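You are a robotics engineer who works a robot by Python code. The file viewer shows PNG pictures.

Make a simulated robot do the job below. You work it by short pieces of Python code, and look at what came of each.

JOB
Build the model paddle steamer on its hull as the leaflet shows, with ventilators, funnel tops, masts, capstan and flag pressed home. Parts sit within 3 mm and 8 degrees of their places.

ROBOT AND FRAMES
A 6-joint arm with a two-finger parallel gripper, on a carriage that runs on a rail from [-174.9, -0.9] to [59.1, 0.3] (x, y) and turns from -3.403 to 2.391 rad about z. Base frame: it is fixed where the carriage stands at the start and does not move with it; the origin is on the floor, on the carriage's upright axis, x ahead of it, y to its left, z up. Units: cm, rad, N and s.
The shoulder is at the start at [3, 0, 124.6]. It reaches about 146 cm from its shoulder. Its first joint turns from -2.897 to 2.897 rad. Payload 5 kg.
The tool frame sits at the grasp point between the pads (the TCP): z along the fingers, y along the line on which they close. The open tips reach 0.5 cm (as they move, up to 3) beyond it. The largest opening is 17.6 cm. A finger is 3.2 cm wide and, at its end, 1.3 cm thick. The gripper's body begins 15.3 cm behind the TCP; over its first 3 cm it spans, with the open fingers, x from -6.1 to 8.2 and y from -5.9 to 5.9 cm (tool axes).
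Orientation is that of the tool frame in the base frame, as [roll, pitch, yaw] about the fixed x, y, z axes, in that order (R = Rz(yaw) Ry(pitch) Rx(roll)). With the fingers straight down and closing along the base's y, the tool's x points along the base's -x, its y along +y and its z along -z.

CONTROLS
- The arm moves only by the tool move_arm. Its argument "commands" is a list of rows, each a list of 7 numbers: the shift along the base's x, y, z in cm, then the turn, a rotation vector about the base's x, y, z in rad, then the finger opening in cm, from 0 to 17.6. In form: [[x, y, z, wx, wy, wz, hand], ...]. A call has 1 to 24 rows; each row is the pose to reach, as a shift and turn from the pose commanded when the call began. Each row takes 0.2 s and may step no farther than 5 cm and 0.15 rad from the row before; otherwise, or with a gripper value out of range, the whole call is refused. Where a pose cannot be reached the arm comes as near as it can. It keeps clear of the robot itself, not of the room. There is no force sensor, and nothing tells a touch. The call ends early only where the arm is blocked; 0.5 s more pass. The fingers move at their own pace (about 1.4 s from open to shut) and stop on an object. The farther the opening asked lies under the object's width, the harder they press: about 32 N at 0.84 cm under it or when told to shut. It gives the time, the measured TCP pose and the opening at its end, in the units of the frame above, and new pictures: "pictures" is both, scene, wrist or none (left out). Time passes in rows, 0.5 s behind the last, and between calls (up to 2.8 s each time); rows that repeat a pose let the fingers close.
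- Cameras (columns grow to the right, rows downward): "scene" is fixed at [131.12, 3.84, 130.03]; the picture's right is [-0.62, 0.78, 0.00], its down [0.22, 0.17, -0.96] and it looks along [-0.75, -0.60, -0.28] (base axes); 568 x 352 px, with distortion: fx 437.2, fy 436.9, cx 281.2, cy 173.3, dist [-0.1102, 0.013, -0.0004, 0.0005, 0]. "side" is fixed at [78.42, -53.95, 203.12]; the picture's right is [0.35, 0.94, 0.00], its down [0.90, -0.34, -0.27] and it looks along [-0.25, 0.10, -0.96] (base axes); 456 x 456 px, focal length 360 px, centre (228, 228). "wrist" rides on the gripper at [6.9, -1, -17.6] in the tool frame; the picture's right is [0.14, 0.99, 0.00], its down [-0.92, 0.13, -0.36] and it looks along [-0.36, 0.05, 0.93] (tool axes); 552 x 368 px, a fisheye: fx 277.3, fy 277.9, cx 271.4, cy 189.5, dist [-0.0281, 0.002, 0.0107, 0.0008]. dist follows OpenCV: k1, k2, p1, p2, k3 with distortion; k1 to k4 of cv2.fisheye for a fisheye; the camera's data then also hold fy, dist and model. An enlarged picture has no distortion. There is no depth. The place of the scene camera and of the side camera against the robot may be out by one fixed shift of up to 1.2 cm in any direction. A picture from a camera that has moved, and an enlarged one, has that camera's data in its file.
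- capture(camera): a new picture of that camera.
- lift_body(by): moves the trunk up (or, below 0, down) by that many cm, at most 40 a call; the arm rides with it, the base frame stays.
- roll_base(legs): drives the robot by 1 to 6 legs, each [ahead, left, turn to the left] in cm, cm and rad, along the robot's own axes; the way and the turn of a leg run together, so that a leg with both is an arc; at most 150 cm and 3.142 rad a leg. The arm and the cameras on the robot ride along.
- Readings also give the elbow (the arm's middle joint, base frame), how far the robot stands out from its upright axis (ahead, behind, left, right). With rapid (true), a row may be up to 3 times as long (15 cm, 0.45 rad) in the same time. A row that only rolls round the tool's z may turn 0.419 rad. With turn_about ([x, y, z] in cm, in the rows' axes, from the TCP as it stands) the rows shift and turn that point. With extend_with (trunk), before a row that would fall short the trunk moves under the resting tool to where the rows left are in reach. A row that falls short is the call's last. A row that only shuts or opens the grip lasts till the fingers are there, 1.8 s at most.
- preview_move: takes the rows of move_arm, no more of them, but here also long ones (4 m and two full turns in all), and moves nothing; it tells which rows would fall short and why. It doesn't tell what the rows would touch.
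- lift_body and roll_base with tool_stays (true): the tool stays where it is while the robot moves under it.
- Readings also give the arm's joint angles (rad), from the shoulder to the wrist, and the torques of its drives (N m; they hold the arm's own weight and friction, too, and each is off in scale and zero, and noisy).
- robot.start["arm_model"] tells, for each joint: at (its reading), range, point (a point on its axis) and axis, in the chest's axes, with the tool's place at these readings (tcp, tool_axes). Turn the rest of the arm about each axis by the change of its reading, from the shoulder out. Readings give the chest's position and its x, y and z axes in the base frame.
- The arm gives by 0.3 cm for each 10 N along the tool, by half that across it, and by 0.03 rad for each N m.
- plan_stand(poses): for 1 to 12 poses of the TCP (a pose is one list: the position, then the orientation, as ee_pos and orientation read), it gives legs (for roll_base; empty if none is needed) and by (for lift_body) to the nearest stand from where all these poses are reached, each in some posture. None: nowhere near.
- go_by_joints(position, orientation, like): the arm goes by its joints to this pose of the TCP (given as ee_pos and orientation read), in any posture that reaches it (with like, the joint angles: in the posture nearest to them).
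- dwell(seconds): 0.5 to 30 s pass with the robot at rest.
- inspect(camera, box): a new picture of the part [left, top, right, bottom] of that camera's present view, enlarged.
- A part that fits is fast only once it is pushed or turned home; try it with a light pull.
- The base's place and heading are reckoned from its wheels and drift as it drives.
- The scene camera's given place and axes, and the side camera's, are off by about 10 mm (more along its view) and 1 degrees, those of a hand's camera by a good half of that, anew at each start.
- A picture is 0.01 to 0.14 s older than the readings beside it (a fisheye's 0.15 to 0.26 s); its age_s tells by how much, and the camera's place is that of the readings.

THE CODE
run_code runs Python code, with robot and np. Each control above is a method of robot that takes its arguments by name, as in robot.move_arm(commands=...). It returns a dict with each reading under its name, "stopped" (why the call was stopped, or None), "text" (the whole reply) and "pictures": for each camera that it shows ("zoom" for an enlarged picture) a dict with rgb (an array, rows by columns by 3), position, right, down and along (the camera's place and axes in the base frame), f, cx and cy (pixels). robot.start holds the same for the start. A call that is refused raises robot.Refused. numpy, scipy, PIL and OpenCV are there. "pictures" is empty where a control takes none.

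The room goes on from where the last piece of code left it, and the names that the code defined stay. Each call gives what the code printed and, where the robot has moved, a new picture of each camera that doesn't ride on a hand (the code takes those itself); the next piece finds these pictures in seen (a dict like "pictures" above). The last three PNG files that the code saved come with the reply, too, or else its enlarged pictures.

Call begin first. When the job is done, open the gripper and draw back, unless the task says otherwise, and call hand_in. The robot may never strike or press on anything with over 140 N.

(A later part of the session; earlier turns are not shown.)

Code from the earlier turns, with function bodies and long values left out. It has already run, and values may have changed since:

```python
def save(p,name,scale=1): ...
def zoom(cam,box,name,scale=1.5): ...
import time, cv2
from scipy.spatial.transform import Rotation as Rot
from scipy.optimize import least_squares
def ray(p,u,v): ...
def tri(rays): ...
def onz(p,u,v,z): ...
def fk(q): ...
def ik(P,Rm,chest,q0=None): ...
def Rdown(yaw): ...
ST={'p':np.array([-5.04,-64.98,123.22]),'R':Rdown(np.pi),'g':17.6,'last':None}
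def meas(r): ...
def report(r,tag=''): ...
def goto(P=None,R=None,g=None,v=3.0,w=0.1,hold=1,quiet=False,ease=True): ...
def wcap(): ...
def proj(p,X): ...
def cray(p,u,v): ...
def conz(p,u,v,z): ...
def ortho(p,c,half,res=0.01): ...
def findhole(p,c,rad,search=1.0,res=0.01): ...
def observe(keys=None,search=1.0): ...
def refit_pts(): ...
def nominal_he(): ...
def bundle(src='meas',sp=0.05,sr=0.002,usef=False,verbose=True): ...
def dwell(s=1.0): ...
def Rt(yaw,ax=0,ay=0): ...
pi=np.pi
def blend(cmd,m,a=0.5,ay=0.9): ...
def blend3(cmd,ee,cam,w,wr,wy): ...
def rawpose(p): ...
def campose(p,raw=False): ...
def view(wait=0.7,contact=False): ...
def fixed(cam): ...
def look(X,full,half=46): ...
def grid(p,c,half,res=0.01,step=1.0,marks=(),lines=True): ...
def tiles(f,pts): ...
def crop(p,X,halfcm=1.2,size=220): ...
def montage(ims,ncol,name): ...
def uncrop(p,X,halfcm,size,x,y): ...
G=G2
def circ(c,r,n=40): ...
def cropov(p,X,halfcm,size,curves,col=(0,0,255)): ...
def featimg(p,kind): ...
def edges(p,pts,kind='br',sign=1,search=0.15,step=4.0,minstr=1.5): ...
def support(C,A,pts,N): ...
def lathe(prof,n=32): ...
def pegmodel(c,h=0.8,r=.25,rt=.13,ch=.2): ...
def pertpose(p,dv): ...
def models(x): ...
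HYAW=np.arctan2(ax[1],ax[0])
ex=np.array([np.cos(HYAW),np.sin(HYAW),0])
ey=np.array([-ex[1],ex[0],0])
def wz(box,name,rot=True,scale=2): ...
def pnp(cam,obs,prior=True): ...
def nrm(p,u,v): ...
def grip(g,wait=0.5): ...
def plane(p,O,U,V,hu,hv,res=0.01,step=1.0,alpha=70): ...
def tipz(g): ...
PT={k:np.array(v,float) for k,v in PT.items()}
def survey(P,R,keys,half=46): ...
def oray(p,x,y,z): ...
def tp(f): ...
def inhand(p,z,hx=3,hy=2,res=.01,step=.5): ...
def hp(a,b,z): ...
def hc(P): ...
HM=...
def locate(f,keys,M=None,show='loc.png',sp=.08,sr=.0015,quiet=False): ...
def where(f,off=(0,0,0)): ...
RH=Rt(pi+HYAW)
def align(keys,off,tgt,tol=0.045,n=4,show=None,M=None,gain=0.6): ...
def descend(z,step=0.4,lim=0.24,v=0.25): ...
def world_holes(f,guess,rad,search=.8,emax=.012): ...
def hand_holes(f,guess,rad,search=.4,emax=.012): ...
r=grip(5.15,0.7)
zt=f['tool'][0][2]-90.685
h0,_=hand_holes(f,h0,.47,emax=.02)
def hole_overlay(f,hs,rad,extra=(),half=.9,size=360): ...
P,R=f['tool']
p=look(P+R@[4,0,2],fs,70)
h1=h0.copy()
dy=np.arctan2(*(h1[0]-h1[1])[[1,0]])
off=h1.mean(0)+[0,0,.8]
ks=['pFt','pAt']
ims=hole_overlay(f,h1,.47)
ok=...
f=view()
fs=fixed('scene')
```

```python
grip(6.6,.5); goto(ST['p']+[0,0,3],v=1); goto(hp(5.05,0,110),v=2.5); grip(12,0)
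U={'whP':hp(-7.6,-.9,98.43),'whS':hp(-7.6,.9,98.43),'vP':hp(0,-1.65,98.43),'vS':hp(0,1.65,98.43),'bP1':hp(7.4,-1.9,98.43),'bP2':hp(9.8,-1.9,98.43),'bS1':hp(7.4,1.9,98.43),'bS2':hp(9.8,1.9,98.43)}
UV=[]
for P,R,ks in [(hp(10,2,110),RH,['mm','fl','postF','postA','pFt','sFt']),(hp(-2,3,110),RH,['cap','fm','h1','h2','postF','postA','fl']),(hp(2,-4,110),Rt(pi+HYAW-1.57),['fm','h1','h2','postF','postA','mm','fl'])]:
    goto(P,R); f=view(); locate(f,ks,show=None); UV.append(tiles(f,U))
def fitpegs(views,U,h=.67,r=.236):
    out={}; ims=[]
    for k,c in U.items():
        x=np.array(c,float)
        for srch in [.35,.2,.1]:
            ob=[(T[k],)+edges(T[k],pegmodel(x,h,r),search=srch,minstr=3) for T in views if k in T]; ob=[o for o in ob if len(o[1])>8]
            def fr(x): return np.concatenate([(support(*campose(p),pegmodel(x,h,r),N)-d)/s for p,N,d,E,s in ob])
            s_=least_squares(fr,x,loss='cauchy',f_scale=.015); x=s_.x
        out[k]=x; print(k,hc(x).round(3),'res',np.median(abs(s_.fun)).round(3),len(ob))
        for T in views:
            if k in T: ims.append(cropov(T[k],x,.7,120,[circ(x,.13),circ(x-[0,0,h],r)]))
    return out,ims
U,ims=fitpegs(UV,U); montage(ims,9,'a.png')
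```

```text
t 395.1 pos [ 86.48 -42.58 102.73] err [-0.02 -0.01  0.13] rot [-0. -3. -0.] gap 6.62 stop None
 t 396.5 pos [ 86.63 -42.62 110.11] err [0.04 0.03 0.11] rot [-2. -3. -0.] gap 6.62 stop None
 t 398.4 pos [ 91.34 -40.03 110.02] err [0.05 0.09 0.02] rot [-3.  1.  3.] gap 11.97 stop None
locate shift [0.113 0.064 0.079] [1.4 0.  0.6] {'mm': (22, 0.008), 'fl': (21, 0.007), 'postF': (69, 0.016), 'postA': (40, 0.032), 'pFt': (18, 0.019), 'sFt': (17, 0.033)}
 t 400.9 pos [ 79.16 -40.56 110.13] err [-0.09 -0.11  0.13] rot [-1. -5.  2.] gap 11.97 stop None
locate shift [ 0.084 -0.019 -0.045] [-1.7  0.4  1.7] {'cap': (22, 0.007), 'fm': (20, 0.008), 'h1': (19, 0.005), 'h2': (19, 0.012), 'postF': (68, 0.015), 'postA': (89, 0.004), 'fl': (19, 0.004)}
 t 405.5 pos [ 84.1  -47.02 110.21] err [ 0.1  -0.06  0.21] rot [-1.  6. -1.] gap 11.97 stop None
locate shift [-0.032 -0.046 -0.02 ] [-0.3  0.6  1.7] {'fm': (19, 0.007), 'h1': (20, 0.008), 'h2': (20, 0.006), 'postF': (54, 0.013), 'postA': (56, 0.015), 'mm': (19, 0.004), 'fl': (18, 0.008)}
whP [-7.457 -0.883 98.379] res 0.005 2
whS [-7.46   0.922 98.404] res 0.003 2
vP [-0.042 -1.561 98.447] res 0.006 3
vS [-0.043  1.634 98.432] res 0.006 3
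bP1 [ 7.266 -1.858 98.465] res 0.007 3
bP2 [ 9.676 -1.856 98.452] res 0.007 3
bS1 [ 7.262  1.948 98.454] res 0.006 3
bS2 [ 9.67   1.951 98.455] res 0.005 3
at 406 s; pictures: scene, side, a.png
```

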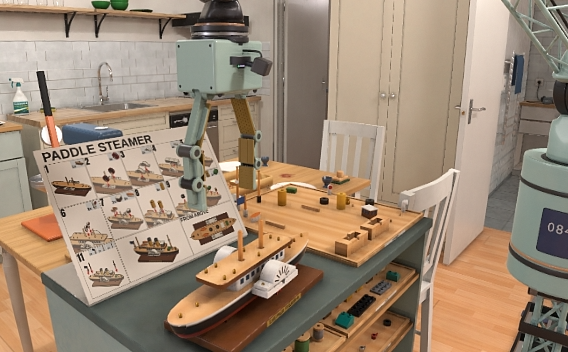

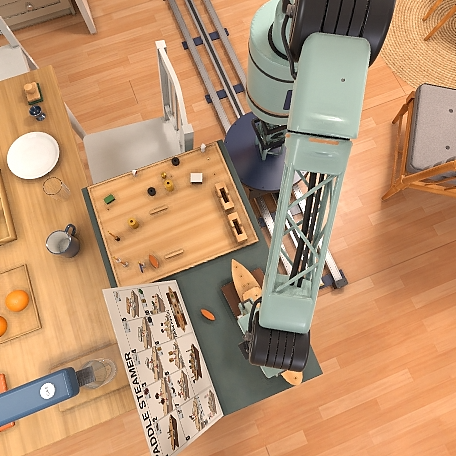

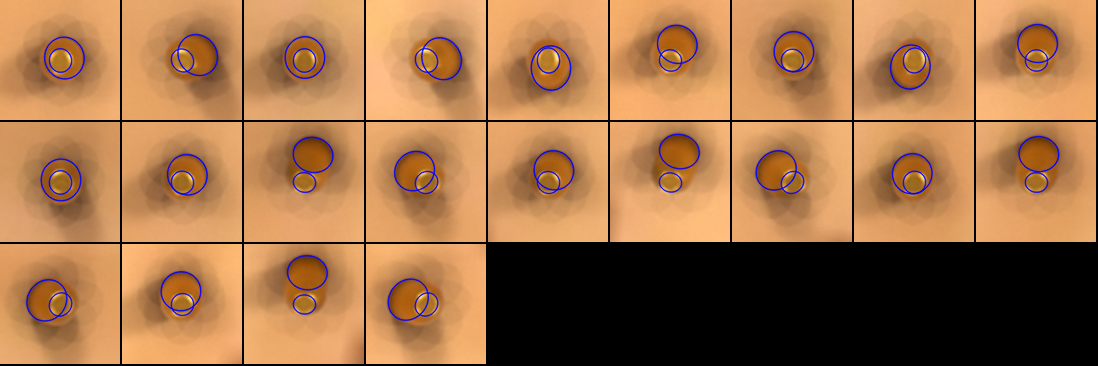

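```python
for k in U: HM[k]=pegmodel(U[k],.67,.236)
for k in ['postF','postA']: HM[k]=pegmodel(G[k],5.35,.386,.25,.2)
goto(hp(0,0,111),RH,17.6); goto([50,-52,110],Rt(pi)); 
ks=['v1','v2','top1','top2','caps','fun1','wh','hatch','fun2']
T1=survey([28,-63,104],Rt(pi),ks)
T2=survey([30,-44,102],Rt(pi),ks)
montage([crop(T[k],PT[k],2.5,400) for T in (T1,T2) for k in ['v1','v2','wh'] if k in T],3,'a.png')
fs=fixed('scene'); montage([crop(look(PT[k],fs),PT[k]+[0,0,.3],2.5,400) for k in ['v1','v2']],2,'b.png')
```

```text
t 410.2 pos [ 81.55 -43.28 111.08] err [-0.02 -0.07  0.08] rot [-2. -6.  1.] gap 17.57 stop None
 t 413.2 pos [ 50.18 -52.03 109.95] err [ 0.18 -0.03 -0.05] rot [ 1. -8.  2.] gap 17.57 stop None
 t 415.8 pos [ 27.89 -62.86 104.17] err [-0.11  0.14  0.17] rot [ 2. -8.  2.] gap 17.57 stop None
 t 418.6 pos [ 29.96 -43.89 101.96] err [-0.04  0.11 -0.04] rot [-6. -4.  1.] gap 17.57 stop None
at 419 s; pictures: scene, side, a.png, b.png
```

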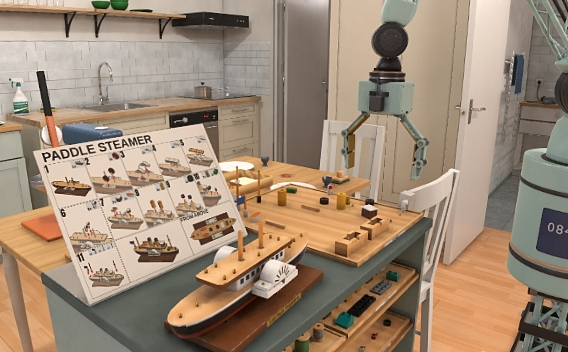

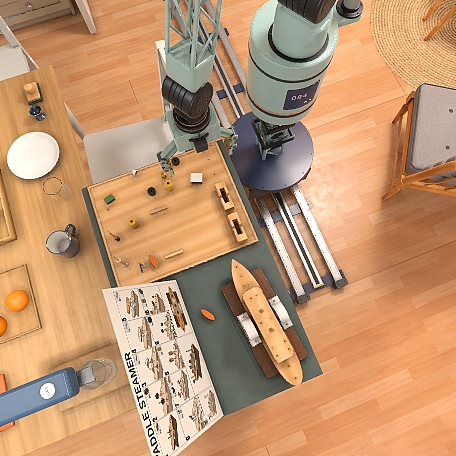

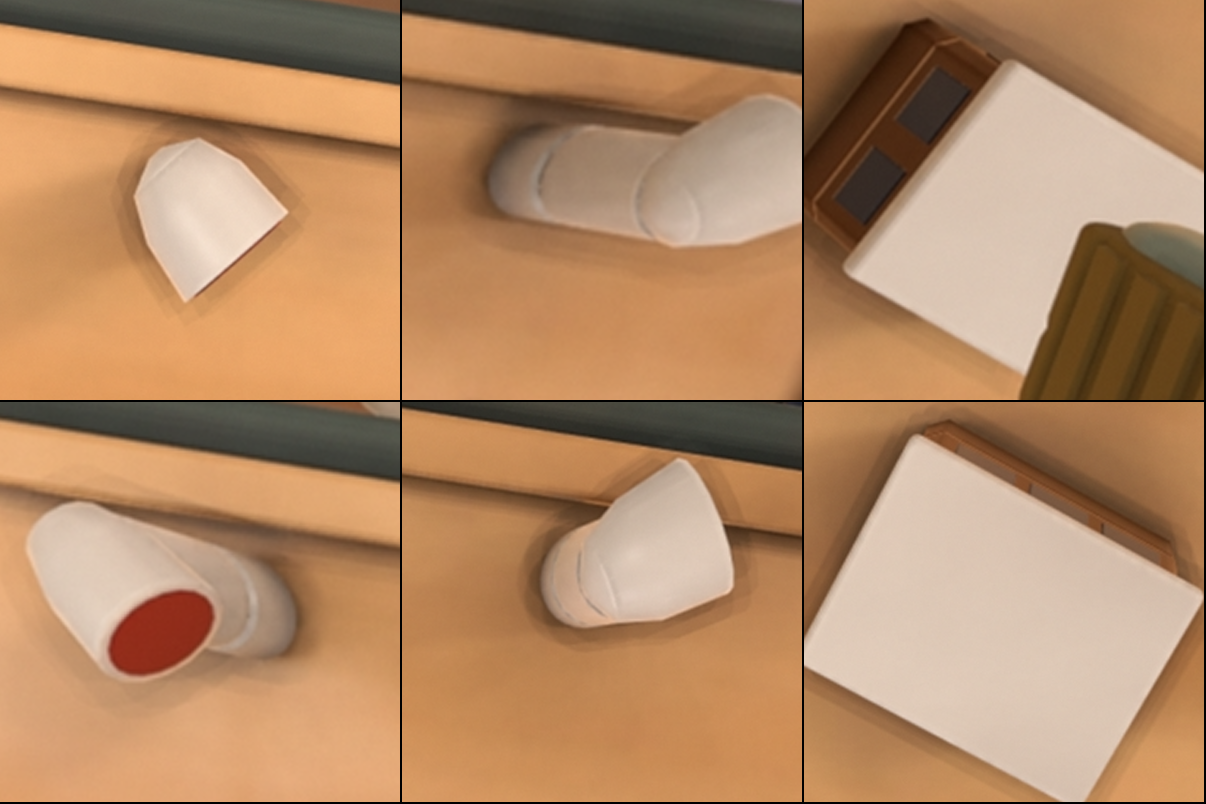

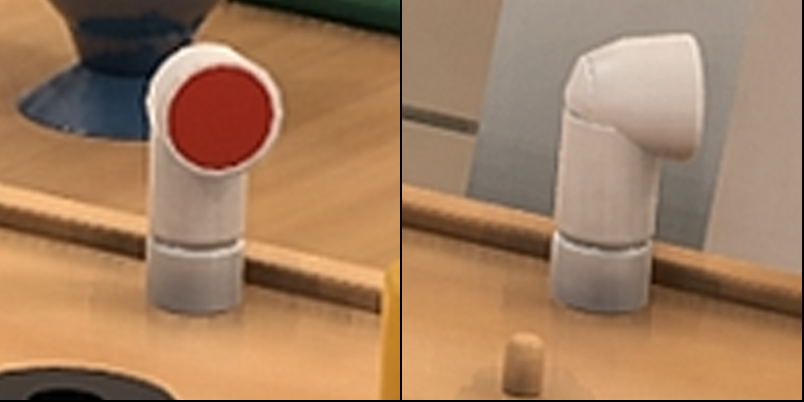

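```python
ZF=88.87
def place(pts,x,y,z,yaw=0): return pts@Rot.from_euler('z',yaw).as_matrix().T+[x,y,z]
def hullmask(p,pts,E,margin=3):
    Hq=cv2.convexHull(proj(p,pts).astype('float32'))
    return np.array([cv2.pointPolygonTest(Hq,(float(e[0]),float(e[1])),True)>-margin for e in E],bool)
def fingers(p):
    if 'tool' not in p: return []
    P,R=p['tool']; g=p['gap']/2; t=tipz(p['gap']); out=[]
    for s in (1,-1):
        for (y0,y1,z0,z1,w) in [(g-.03,g+1.35,t-4.8,t+.05,1.65),(g,g+2.9,t-10,t-3.5,1.9)]:
            out.append(np.array([[a,s*b,c] for a in (-w,w) for b in (y0,y1) for c in (z0,z1)])@R.T+P)
    return out
def fitbody(views,fun,x0,kind='rgb',searches=(.3,.15,.08),prior=None,occl=None,name='fit.png',half=2.2,size=330,minstr=3,verbose=True):
    """fun(x) -> list of convex point sets (world)"""
    x=np.array(x0,float)
    for srch in searches:
        parts=fun(x); ob=[]
        for vi,p in enumerate(views):
            oc=fingers(p)+(occl or [])
            for i,m in enumerate(parts):
                N,d,E,s=edges(p,m,kind=kind,search=srch,minstr=minstr,step=3)
                if len(N)==0: continue
                keep=np.ones(len(N),bool)
                for j,m2 in enumerate(parts):
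                    if j!=i: keep&=~hullmask(p,m2,E,2)
                for m2 in oc: keep&=~hullmask(p,m2,E,4)
                if keep.any(): ob.append((vi,i,N[keep],d[keep],E[keep],s))
        cps=[campose(p) for p in views]
        def fr(x):
            parts=fun(x); r=np.concatenate([(support(*cps[vi],parts[i],N)-d)/s for vi,i,N,d,E,s in ob])/.015
            r=np.sign(r)*np.sqrt(np.log1p(r*r))*.5
            return r if prior is None else np.r_[r,(x-np.array(x0))/np.array(prior)]
        s_=least_squares(fr,x,x_scale=.02,diff_step=None); x=s_.x
    parts=fun(x); c=np.vstack(parts); c=(c.min(0)+c.max(0))/2; ims=[]
    res=np.concatenate([(support(*cps[vi],parts[i],N)-d)/s for vi,i,N,d,E,s in ob])
    for vi,p in enumerate(views):
        im=crop(p,c,half,size).copy(); u,v=proj(p,c); C,A=cps[vi]; sc=half*p['f']/((c-C)@A[:,2])
        for m in parts: cv2.polylines(im,[cv2.convexHull(((proj(p,m)-[u-sc,v-sc])*size/2/sc*16).astype('int32'))],True,(0,0,255),1,cv2.LINE_AA,4)
        for o in ob:
            if o[0]==vi:
                for e in (o[4]-[u-sc,v-sc])*size/2/sc:
                    if 0<=e[0]<size-1 and 0<=e[1]<size-1: im[int(round(e[1])),int(round(e[0]))]=(0,255,0)
        ims.append(im)
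    if name: montage(ims,4,name)
    if verbose: print('fit',x.round(3),'n',len(res),'med res',np.median(abs(res)).round(3))
    return x,ims
def ventparts(s):
    r,zc,xm,rm,r2,x2=s
    head=lathe([(.3,-.52),(.5,-.3),(r2,x2),(rm,xm-.05),(rm-.04,xm)],24)[:,[2,0,1]]+[0,0,zc]
    return [lathe([(r-.04,0),(r,.04),(r,zc-.1)],24),head]
VS=[.58,2.6,1.05,.76,.68,.35]
fs=fixed('scene'); fd=fixed('side')
vv1=[T1['v1'],T2['v1'],look(PT['v1'],fs)]; vv2=[T1['v2'],T2['v2'],look(PT['v2'],fs)]
print(conz(T1['v1'],*uncrop(T1['v1'],PT['v1'],2.5,400,195,198),91),conz(T2['v2'],*uncrop(T2['v2'],PT['v2'],2.5,400,585-402,580-402),ZF))
x1,i1=fitbody(vv1,lambda x:[place(m,x[0],x[1],ZF,x[2]) for m in ventparts(x[3:])],[21.0,-65.35,.62]+VS,prior=[1,1,1]+[.1]*6,searches=(.35,.2,.1,.06))
x2,i2=fitbody(vv2,lambda x:[place(m,x[0],x[1],ZF,x[2]) for m in ventparts(x[3:])],[20.8,-40.7,2.05]+list(x1[3:]),prior=[1,1,1]+[.1]*6,searches=(.35,.2,.1,.06))
montage(i1+i2,3,'a.png')
pc=look([13,-42,92],fs,46); pw=look([13,-42,92],T2['full'],60); save(pc,'b.png'); save(T2['full'],'c.png',2)
```

```text
[ 20.986 -65.35   91.   ] [ 20.697 -40.662  88.87 ]
fit [ 20.888 -65.442   0.814   0.607   2.69    0.948   0.69    0.798   0.306] n 207 med res 0.012
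fit [ 20.742 -40.657   2.257   0.608   2.714   0.953   0.729   0.771   0.301] n 257 med res 0.015
at 419 s; pictures: a.png, b.png, c.png
```

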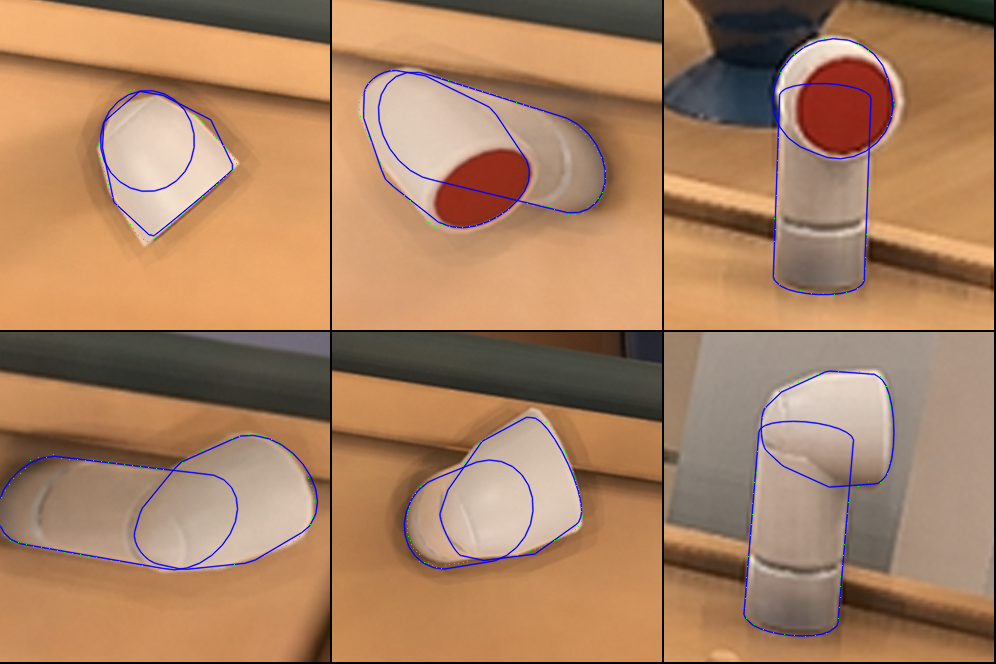

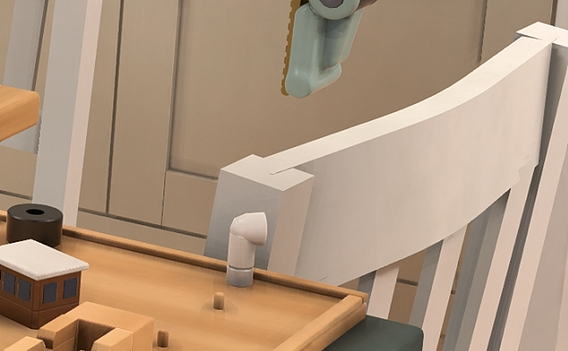

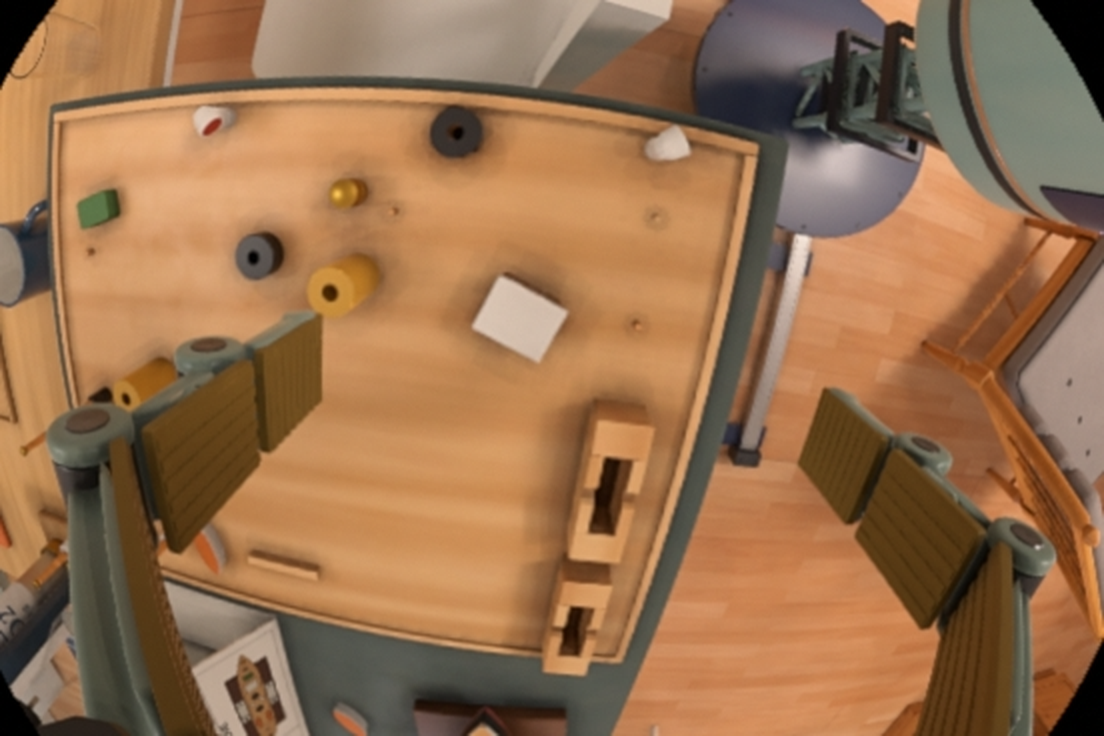

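```python
print(tri([cray(pc,283,190),cray(T2['full'],334,8.5)]))
VS=[.605,2.7,1.0,.8,.74,.3]
def pick_pose(c,psi,dx,dy,z):
    R=Rdown(psi); P=np.array([c[0],c[1],0])-R@[dx,dy,0]; P[2]=z; return P,R
def fitvent(views,x0,**k): return fitbody(views,lambda x:[place(m,x[0],x[1],ZF,x[2]) for m in ventparts(VS)],x0[:3],**k)
P,R=pick_pose(x1,x1[2]+pi/2,.8,-.2,98)
goto([30,-50,106],g=3.2); goto(P+[0,0,6],R); goto(P,v=1.5)
f=view(); p=look([x1[0],x1[1],90.5],f); xv,i1=fitvent([p],x1,prior=[1,1,.03]); assert np.linalg.norm(xv[:2]-x1[:2])<.3
P,R=pick_pose(xv,xv[2]+pi/2,.8,-.2,96); goto(P,R,v=1); descend(93.0,step=1,v=.5)
f=view(); p=look([x1[0],x1[1],90.5],f); xv,i2=fitvent([p],xv,prior=[1,1,.03]); Pt,Rt_=f['tool']; print(Rt_.T@(np.array([xv[0],xv[1],ZF])-Pt))
montage(i1+i2,2,'a.png'); save(p,'b.png'); fs=fixed('scene'); save(look([x1[0],x1[1],91.5],fs),'c.png',1.5)
```

```text
(array([ 13.93 , -41.515,  91.558]), [0.004, 0.004])
 t 420.9 pos [ 29.88 -50.1  106.06] err [-0.12 -0.1   0.06] rot [-2. -1.  1.] gap 3.19 stop None
 t 423.6 pos [ 21.66 -66.01 103.99] err [ 0.05 -0.16 -0.01] rot [2. 3. 3.] gap 3.19 stop None
 t 425.2 pos [ 21.61 -65.86  98.16] err [ 0.   -0.01  0.16] rot [2. 3. 3.] gap 3.19 stop None
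fit [ 20.916 -65.459   0.862] n 137 med res 0.014
 t 427.2 pos [ 21.58 -65.76  96.04] err [-0.07  0.07  0.04] rot [ 5. -0. -3.] gap 3.19 stop None
down 95.00:(-0.03 0.08 0.10) 94.00:(0.01 -0.07 0.00) 93.00:(0.03 -0.15 0.09)
fit [ 20.877 -65.473   0.855] n 174 med res 0.012
[ 0.847 -0.209  4.175]
at 430 s; pictures: scene, side, a.png, b.png, c.png
```

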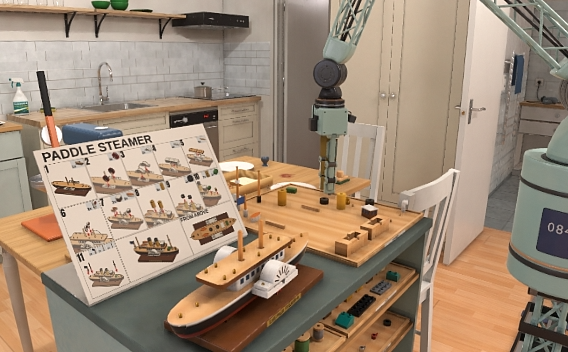

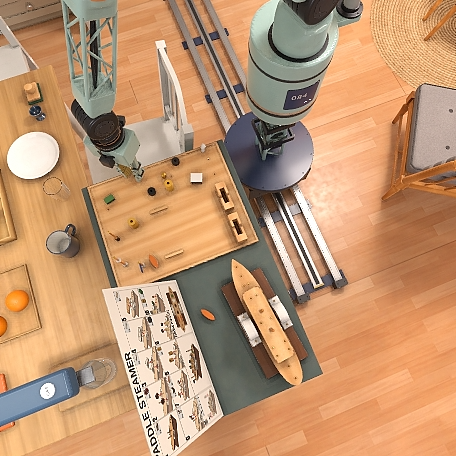

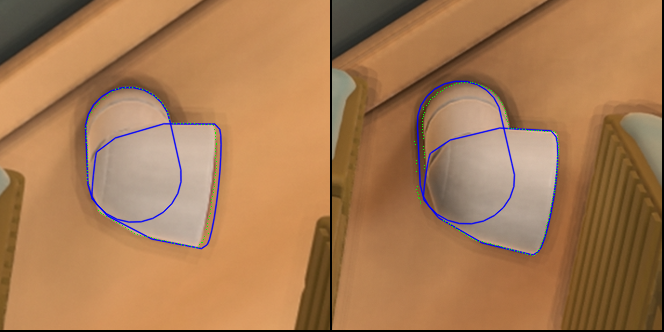

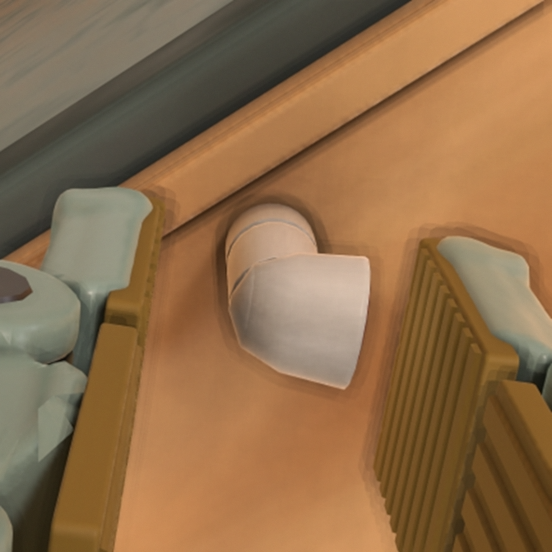

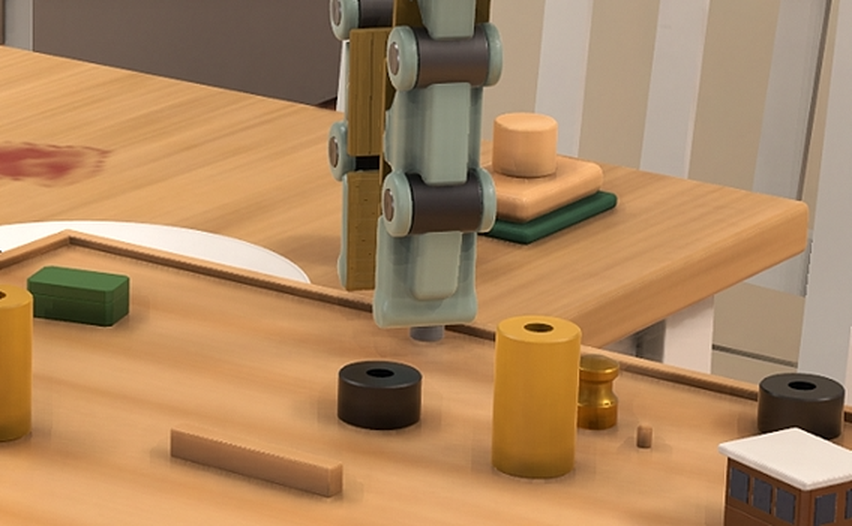

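```python
def fithand(f,parts,x0,prior,extra_views=(),half=2.2,look_half=46,**k):
    """x = base point in tool frame (3), tilt about tool x,y (2), heading about the part's axis; part z is up = -tool z"""
    P,R=f['tool']
    def fun(x):
        Rl=Rot.from_rotvec([x[3],x[4],0]).as_matrix()@Rot.from_euler('z',x[5]).as_matrix()@np.diag([1.,-1,-1])
        return [(m@Rl.T+x[:3])@R.T+P for m in parts]
    c=np.vstack(fun(np.array(x0,float))).mean(0)
    vs=[look(c,f,look_half)]+[look(c,fixed(cam)) for cam in extra_views]
    oc=fingers(vs[0]) if extra_views else None
    return fitbody(vs,fun,x0,prior=prior,half=half,occl=oc,**k)
grip(2.2,0); grip(1.75,0); r=grip(1.3,.5); report(r); r=grip(0.7,.5); report(r)
f=view(0); zb=f['tool'][0][2]-ZF; print(zb)
xa,i1=fithand(f,ventparts(VS),[.85,-.2,zb,0,0,pi/2],[.3,.3,.02,.05,.05,.05],searches=(.2,.1,.06))
goto(ST['p']+[0,0,1.5],v=.5); goto(ST['p']+[0,0,6],v=2)
f=view(); xb,i2=fithand(f,ventparts(VS),xa,[.3,.3,.02,.05,.05,.05],searches=(.2,.1,.06))
montage(i1+i2,2,'a.png'); P,R=f['tool']; save(look(P+R@[0,0,3],f),'b.png',1.5)
```

```text
t 433.2 pos [ 21.67 -65.97  93.13] err [ 0.02 -0.14  0.13] rot [ 5. -0. -3.] gap 1.46 stop None
 t 434.5 pos [ 21.67 -65.97  93.13] err [ 0.02 -0.14  0.13] rot [ 5. -0. -3.] gap 1.46 stop None
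4.173881753949928
fit [ 0.836 -0.145  4.175 -0.042  0.004  1.548] n 62 med res 0.004
 t 435.8 pos [ 21.74 -65.9   94.67] err [ 0.09 -0.07  0.17] rot [ 5. -0. -3.] gap 1.46 stop None
 t 437.2 pos [ 21.61 -65.9  100.64] err [-0.04 -0.07  0.14] rot [ 5. -0. -3.] gap 1.46 stop None
fit [ 0.84  -0.143  4.176 -0.042  0.003  1.548] n 62 med res 0.002
at 438 s; pictures: scene, side, fit.png, a.png, b.png
```

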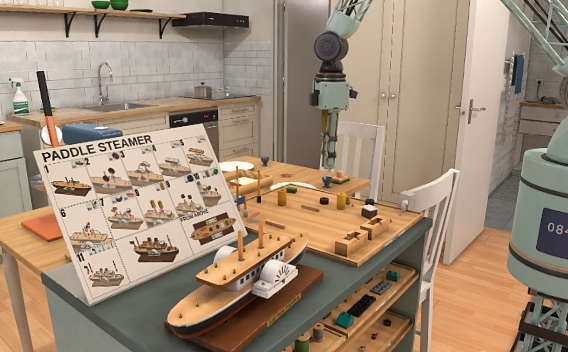

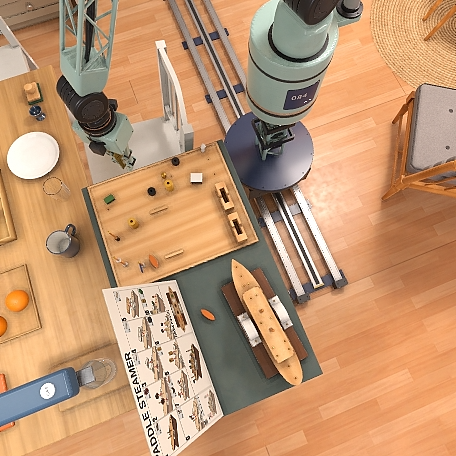

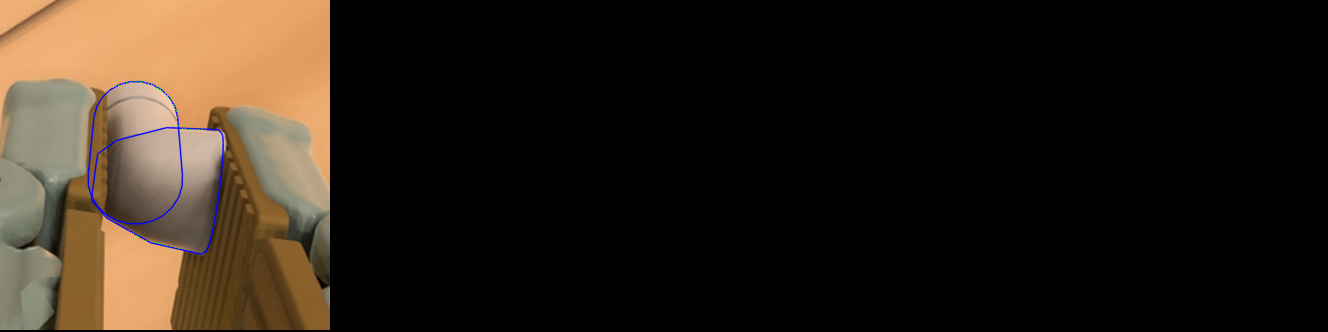

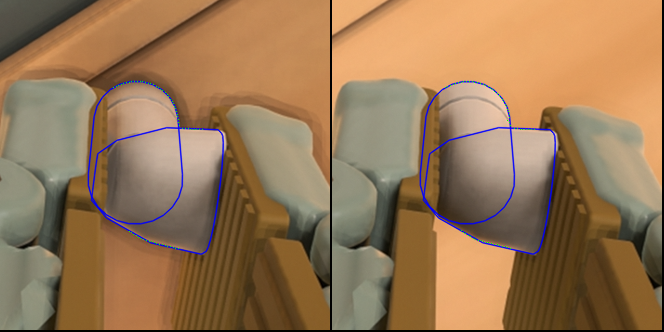

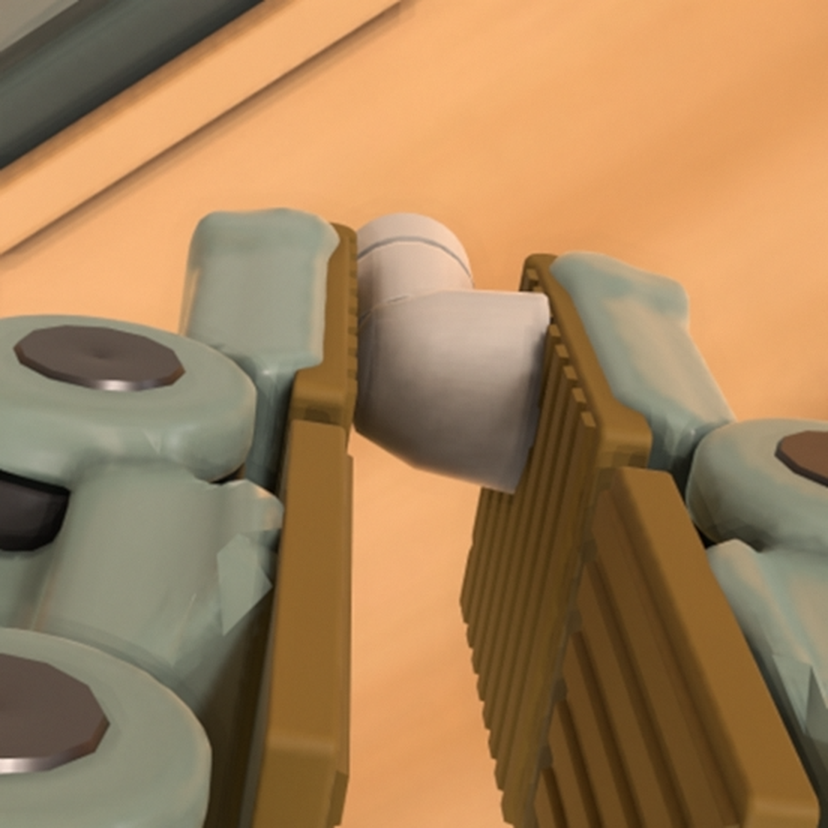

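```python
def place_pose(tgt,psi,off,zbase,tilt=(0,0)):
    R=Rdown(psi)@Rot.from_rotvec([tilt[0],tilt[1],0]).as_matrix(); P=np.array([tgt[0],tgt[1],zbase])-R@np.array(off); return P,R
def parthead(f,x):
    P,R=f['tool']; Rl=R@Rot.from_rotvec([x[3],x[4],0]).as_matrix()@Rot.from_euler('z',x[5]).as_matrix()@np.diag([1.,-1,-1])
    print('part heading rel. hull (deg)',round(np.degrees(np.arctan2(Rl[:,0]@ey,Rl[:,0]@ex)),1),'lean ex,ey (deg)',np.degrees([Rl[:,2]@ex,Rl[:,2]@ey]).round(1))
goto([22,-64,109],v=2.5); goto([50,-50,111],Rt(pi)); 
P,R=place_pose(U['vS'],pi+HYAW+pi/2+(xb[5]-pi/2),xb[:3],98.85)
goto([P[0],P[1],111],R); goto([P[0],P[1],107],v=1.5)
f=view(); locate(f,['vP','whP','bP1','bP2','postF','postA']); where(f,xb[:3]); parthead(f,xb); print(hc(U['vS']))
xc,i2=fithand(f,ventparts(VS),xb,[.3,.3,.05,.05,.05,.05],extra_views=['scene'],searches=(.15,.08),name='a.png')
save(f,'b.png',1.5)
```

```text
t 439.5 pos [ 21.97 -63.91 109.15] err [-0.03  0.09  0.15] rot [ 5. -0. -3.] gap 1.46 stop None
 t 442.7 pos [ 49.97 -49.78 111.07] err [-0.03  0.22  0.07] rot [ 6. -1. -5.] gap 1.46 stop None
 t 446.9 pos [ 81.05 -40.8  111.09] err [-0.08 -0.03  0.09] rot [ 1. -1. -1.] gap 1.46 stop None
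 t 448.3 pos [ 81.14 -40.82 106.98] err [ 0.01 -0.05 -0.02] rot [ 2.  2. -4.] gap 1.46 stop None
locate shift [ 0.019 -0.049 -0.002] [-0.1 -2.2  0.4] {'vP': (25, 0.015), 'whP': (25, 0.008), 'bP1': (25, 0.005), 'bP2': (25, 0.005), 'postF': (85, 0.012), 'postA': (78, 0.013)}
hull coords [ -0.032   1.558 102.829] rot(ex,ey,z) mrad [  -0.3   -2.2 1544.5]
part heading rel. hull (deg) 179.8 lean ex,ey (deg) [2.3 0. ]
[-0.043  1.634 98.432]
fit [ 0.853 -0.149  4.133 -0.041  0.002  1.548] n 84 med res 0.005
at 449 s; pictures: scene, side, loc.png, a.png, b.png
```

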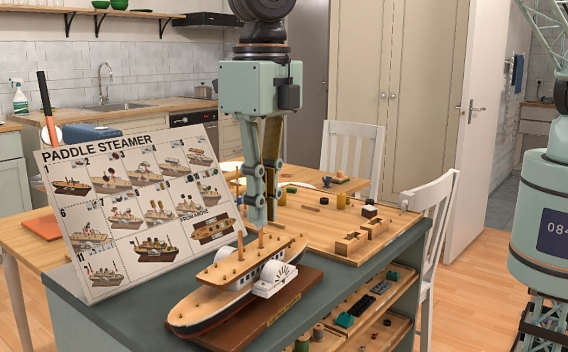

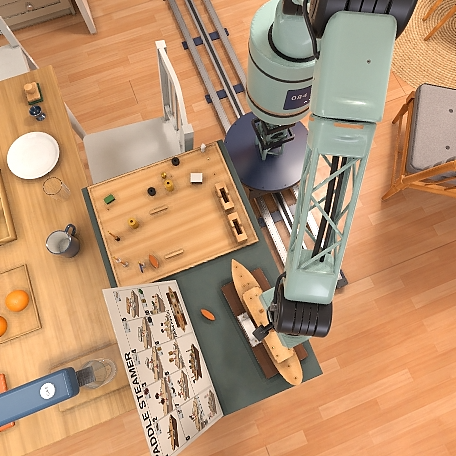

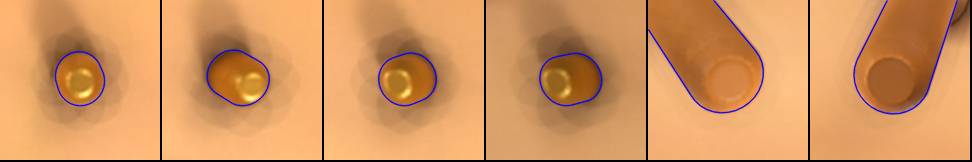

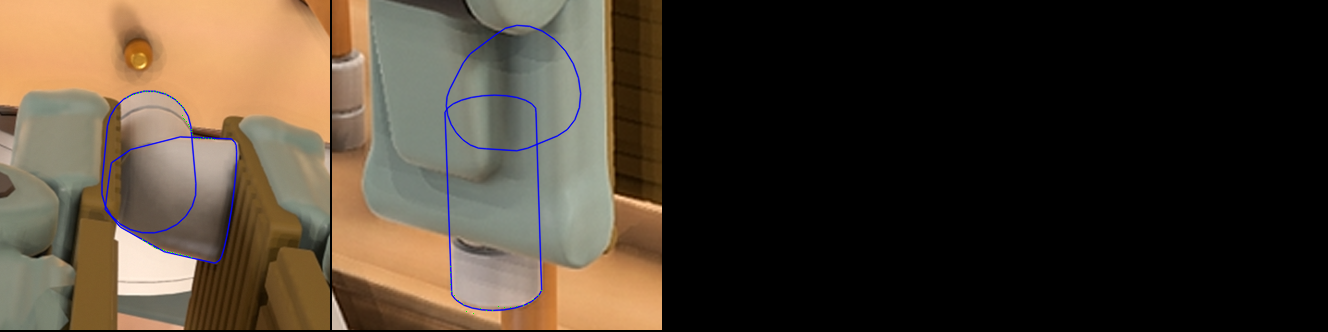

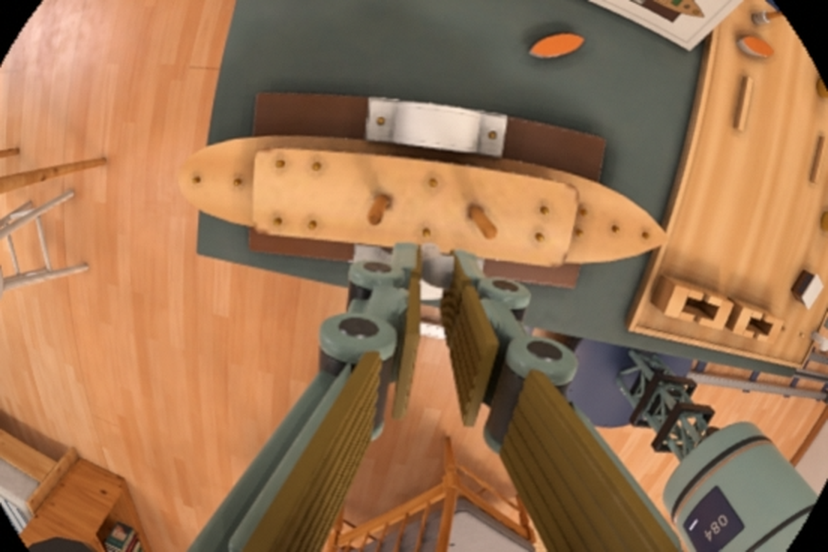

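```python
offv=(xb[:3]+xc[:3])/2; offv[2]=4.16
P,R=place_pose(U['vS'],pi+HYAW+pi/2+(xb[5]-pi/2),offv,98.85,(.033,0))
goto(P+[0,0,3.5]+.03*ey,R); descend(P[2],step=.9,v=.45)
ks=['vP','whP','bP1','bP2','postF','postA']
f=align(ks,offv,hc(U['vS'])[:2]); parthead(f,xb)
fs=fixed('scene'); save(look(U['vS']+[0,0,1.5],fs),'a.png',2); save(look(U['vS'],f,60),'b.png',1.5)
```

```text
t 449.7 pos [ 81.06 -40.88 106.56] err [ 0.07 -0.14  0.06] rot [ 0. -2. -4.] gap 1.46 stop None
down 105.60:(-0.03 -0.10 0.04) 104.70:(-0.02 0.10 0.08) 103.80:(-0.07 -0.08 0.01) 103.00:(-0.10 -0.06 -0.11)
locate shift [-0.013  0.042  0.052] [-0.7 -2.  -0.4] {'vP': (30, 0.018), 'whP': (29, 0.012), 'bP1': (30, 0.005), 'bP2': (29, 0.004), 'postF': (106, 0.011), 'postA': (101, 0.013)}
hull coords [-0.114  1.707 98.854] rot(ex,ey,z) mrad [ -26.2  -26.4 1544. ]
hull coords [ 0.033  1.674 98.847] rot(ex,ey,z) mrad [ -25.1  -24.5 1544.5]
hull coords [-0.05   1.624 98.851] rot(ex,ey,z) mrad [ -25.4  -26.2 1544. ]
part heading rel. hull (deg) 179.8 lean ex,ey (deg) [0.5 0.1]
at 456 s; pictures: scene, side, a.png, b.png
```

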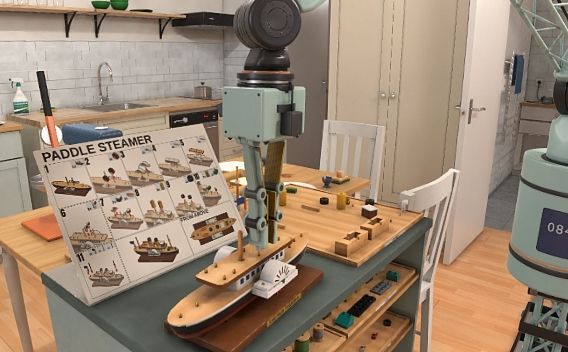

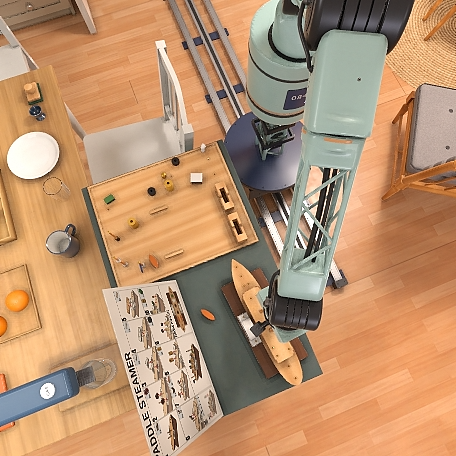

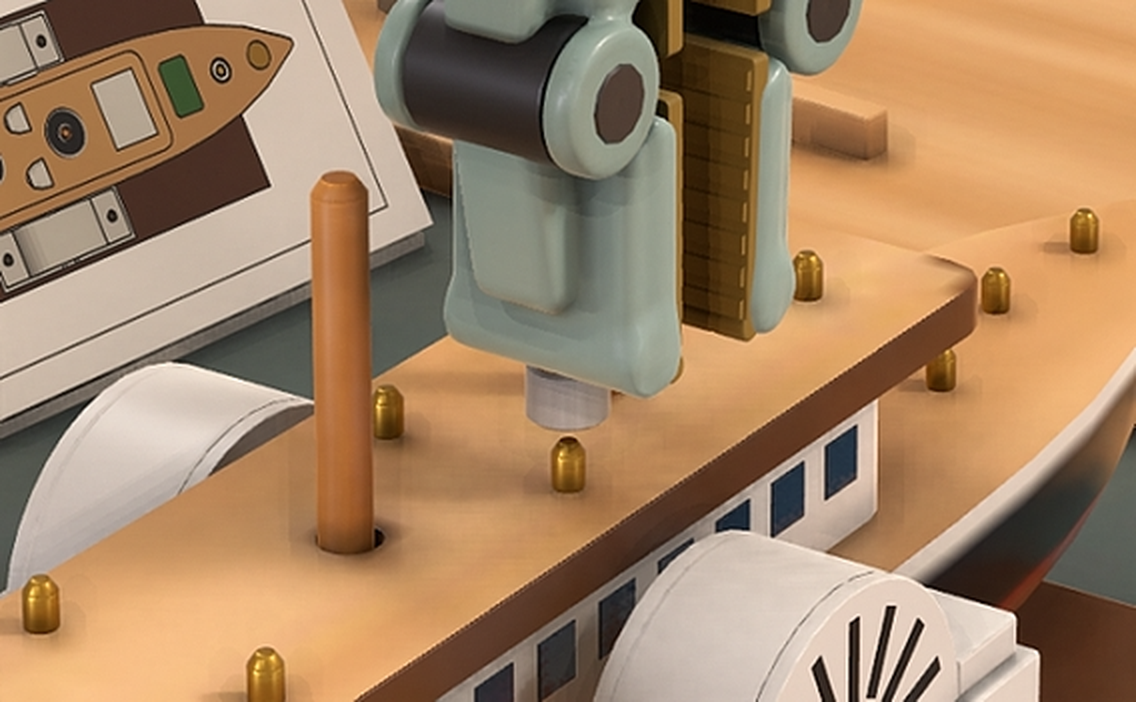

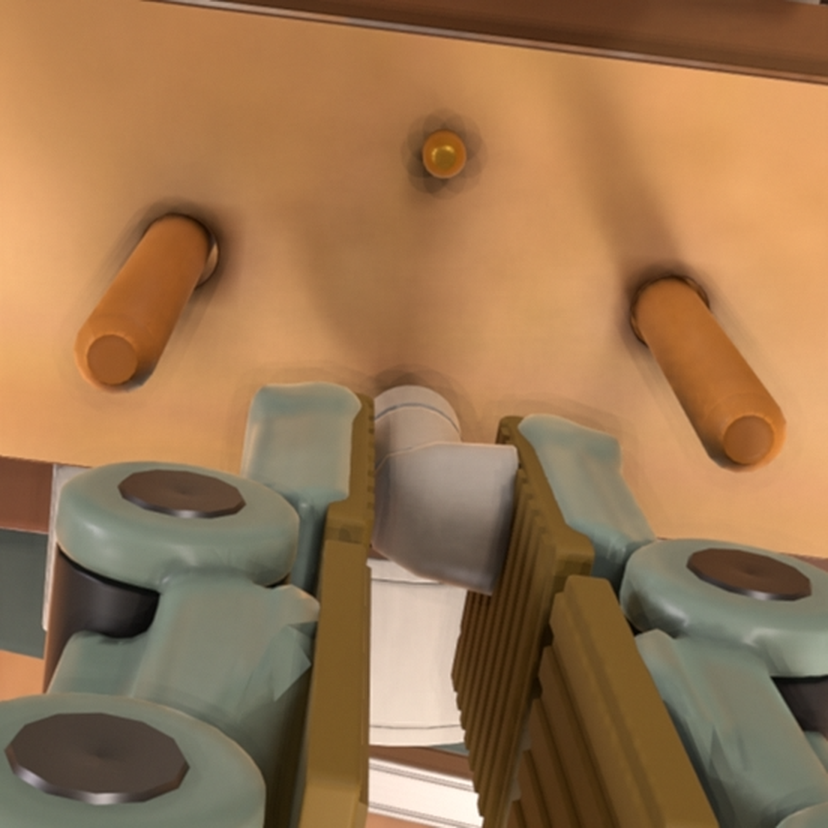

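```python
def probe(ks,off,contact=True):
    f=view(0.6,contact); locate(f,ks,show=None,quiet=True,sp=.1,sr=.003); P,R=f['tool']; b=hc(P+R@np.array(off)); d=P-ST['p']
    print('cmd base z %.2f  true'%((ST['p']+ST['R']@np.array(off))[2]),b.round(2),'give',np.array([d@ex,d@ey,d[2]]).round(2),'tq',ST['last']['joint torques'][1],ST['last']['joint torques'][3],'gap',ST['last']['finger_gap']); return f,b,d
def tobase(z,off,v=.15): 
    P=ST['p'].copy(); P[2]=z-(ST['R']@np.array(off))[2]; return goto(P,v=v,hold=0,quiet=True,ease=False)
for z in [98.4,98.15,97.95,97.75,97.55]:
    tobase(z,offv); f,b,d=probe(ks,offv)
    if d[2]>.35: break
xd,i2=fithand(f,ventparts(VS),xb,[.3,.3,.1,.05,.05,.05],searches=(.15,.08),name='b.png')
fs=fixed('scene'); save(look(U['vS']+[0,0,1.5],fs),'a.png',2)
```

```text
cmd base z 98.40  true [-0.13  1.6  98.34] give [-0.09 -0.   -0.06] tq -76.19 -13.4 gap 1.46
cmd base z 98.15  true [-0.1   1.61 98.15] give [-0.07  0.01 -0.  ] tq -76.44 -14.41 gap 1.46
cmd base z 97.95  true [-0.09  1.62 97.92] give [-0.06  0.01 -0.02] tq -74.43 -14.42 gap 1.46
cmd base z 97.75  true [-0.05  1.64 97.78] give [-0.01  0.04  0.03] tq -74.62 -12.96 gap 1.46
cmd base z 97.55  true [-0.05  1.64 97.78] give [-0.01  0.04  0.23] tq -70.65 -11.59 gap 1.46
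fit [ 0.83  -0.133  4.198 -0.053 -0.     1.566] n 62 med res 0.002
at 463 s; pictures: scene, side, b.png, a.png
```

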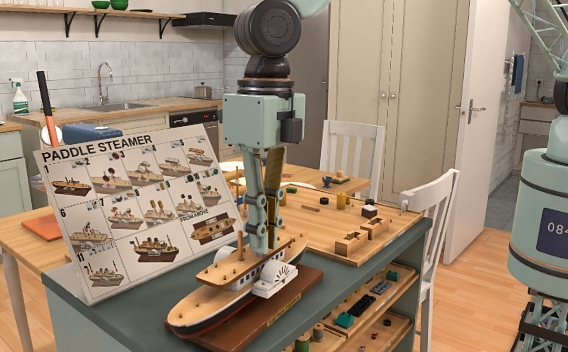

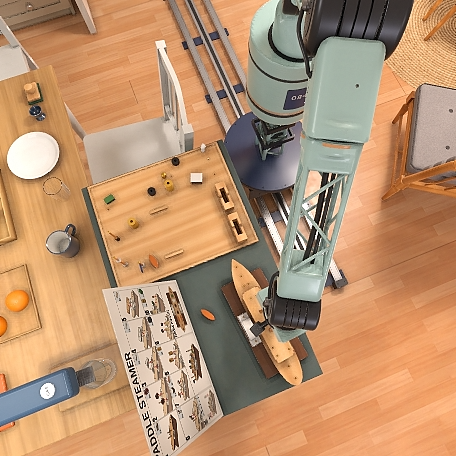

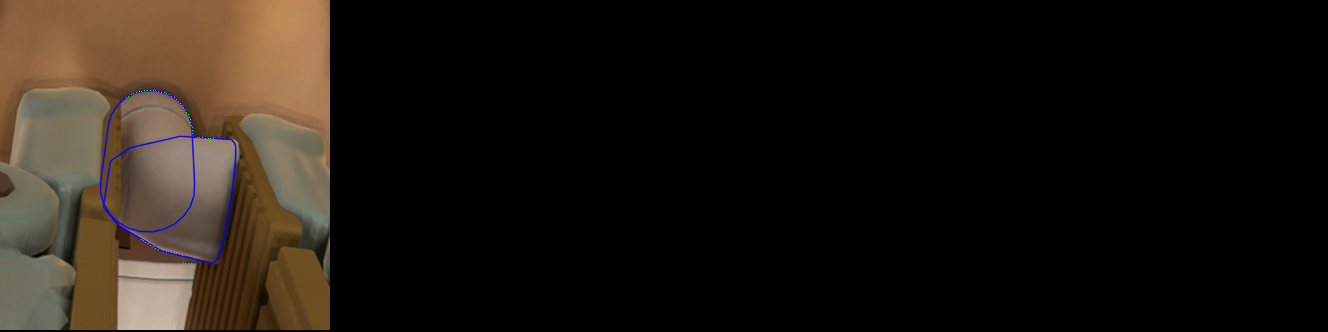

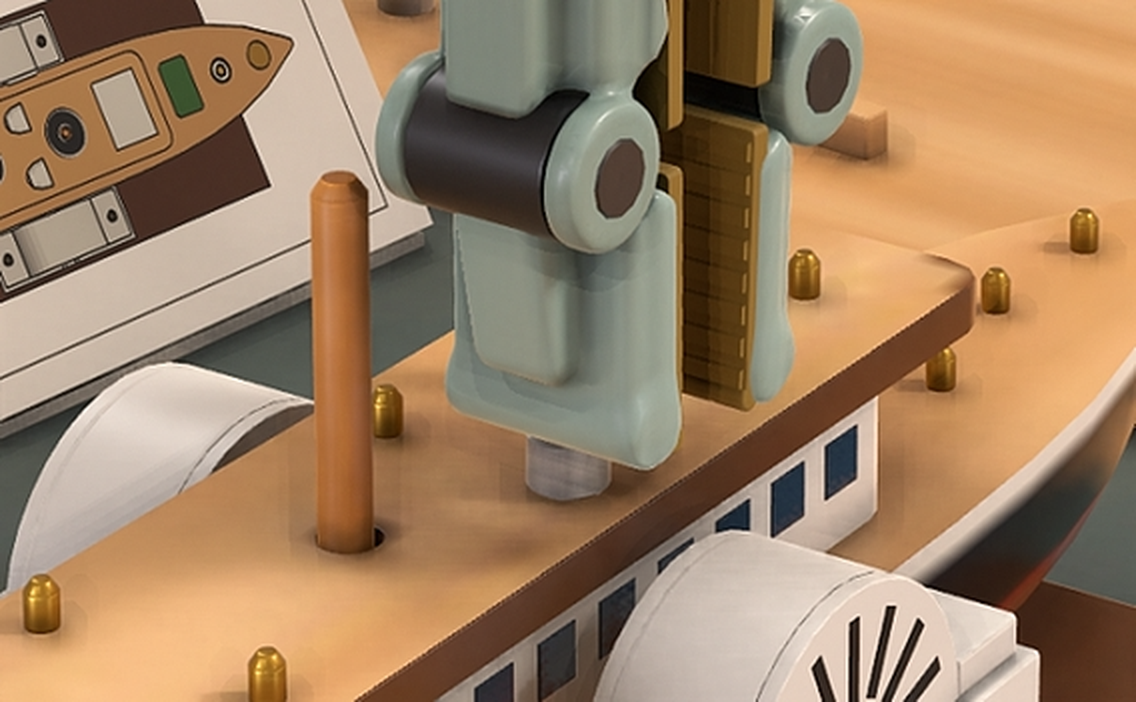

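```python
for z in [97.35,97.15]:
    tobase(z,offv); f,b,d=probe(ks,offv)
fs=fixed('scene'); pa=look(U['vS']+[0,0,0],fs)
tobase(97.7,offv); f,b,d=probe(['postF','postA','h1','h2','mm'],offv)
tobase(98.03,offv); f,b,d=probe(['postF','postA','h1','h2','mm'],offv)
fs=fixed('scene'); pb=look(U['vS']+[0,0,0],fs)
montage([pa['rgb'],pb['rgb']],1,'a.png')
def pegz(p,k):
    x=U[k].copy()
    for srch in [.35,.15]:
        N,d,E,s=edges(p,pegmodel(x,.67,.236),search=srch,minstr=3); dz=least_squares(lambda z:(support(*campose(p),pegmodel(x+[0,0,z[0]],.67,.236),N)-d)/s,[0.],loss='cauchy',f_scale=.02).x[0]; x=x+[0,0,dz]
    return round(x[2]-U[k][2],3)
for p in (pa,pb): print({k:pegz(p,k) for k in ['vP','whS','bP1','bS1']})
```

```text
cmd base z 97.35  true [-0.04  1.64 97.78] give [-0.    0.03  0.43] tq -68.53 -11.55 gap 1.46
cmd base z 97.15  true [-0.03  1.63 97.79] give [-0.    0.04  0.64] tq -63.3 -10.23 gap 1.46
cmd base z 97.70  true [-0.05  1.61 97.78] give [-0.01  0.03  0.07] tq -72.43 -12.49 gap 1.46
cmd base z 98.03  true [-0.06  1.62 97.86] give [-0.02  0.03 -0.18] tq -76.99 -12.6 gap 1.46
{'vP': np.float64(0.024), 'whS': np.float64(0.073), 'bP1': np.float64(0.005), 'bS1': np.float64(0.012)}
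{'vP': np.float64(0.086), 'whS': np.float64(0.094), 'bP1': np.float64(0.114), 'bS1': np.float64(0.14)}
at 469 s; pictures: scene, side, a.png
```

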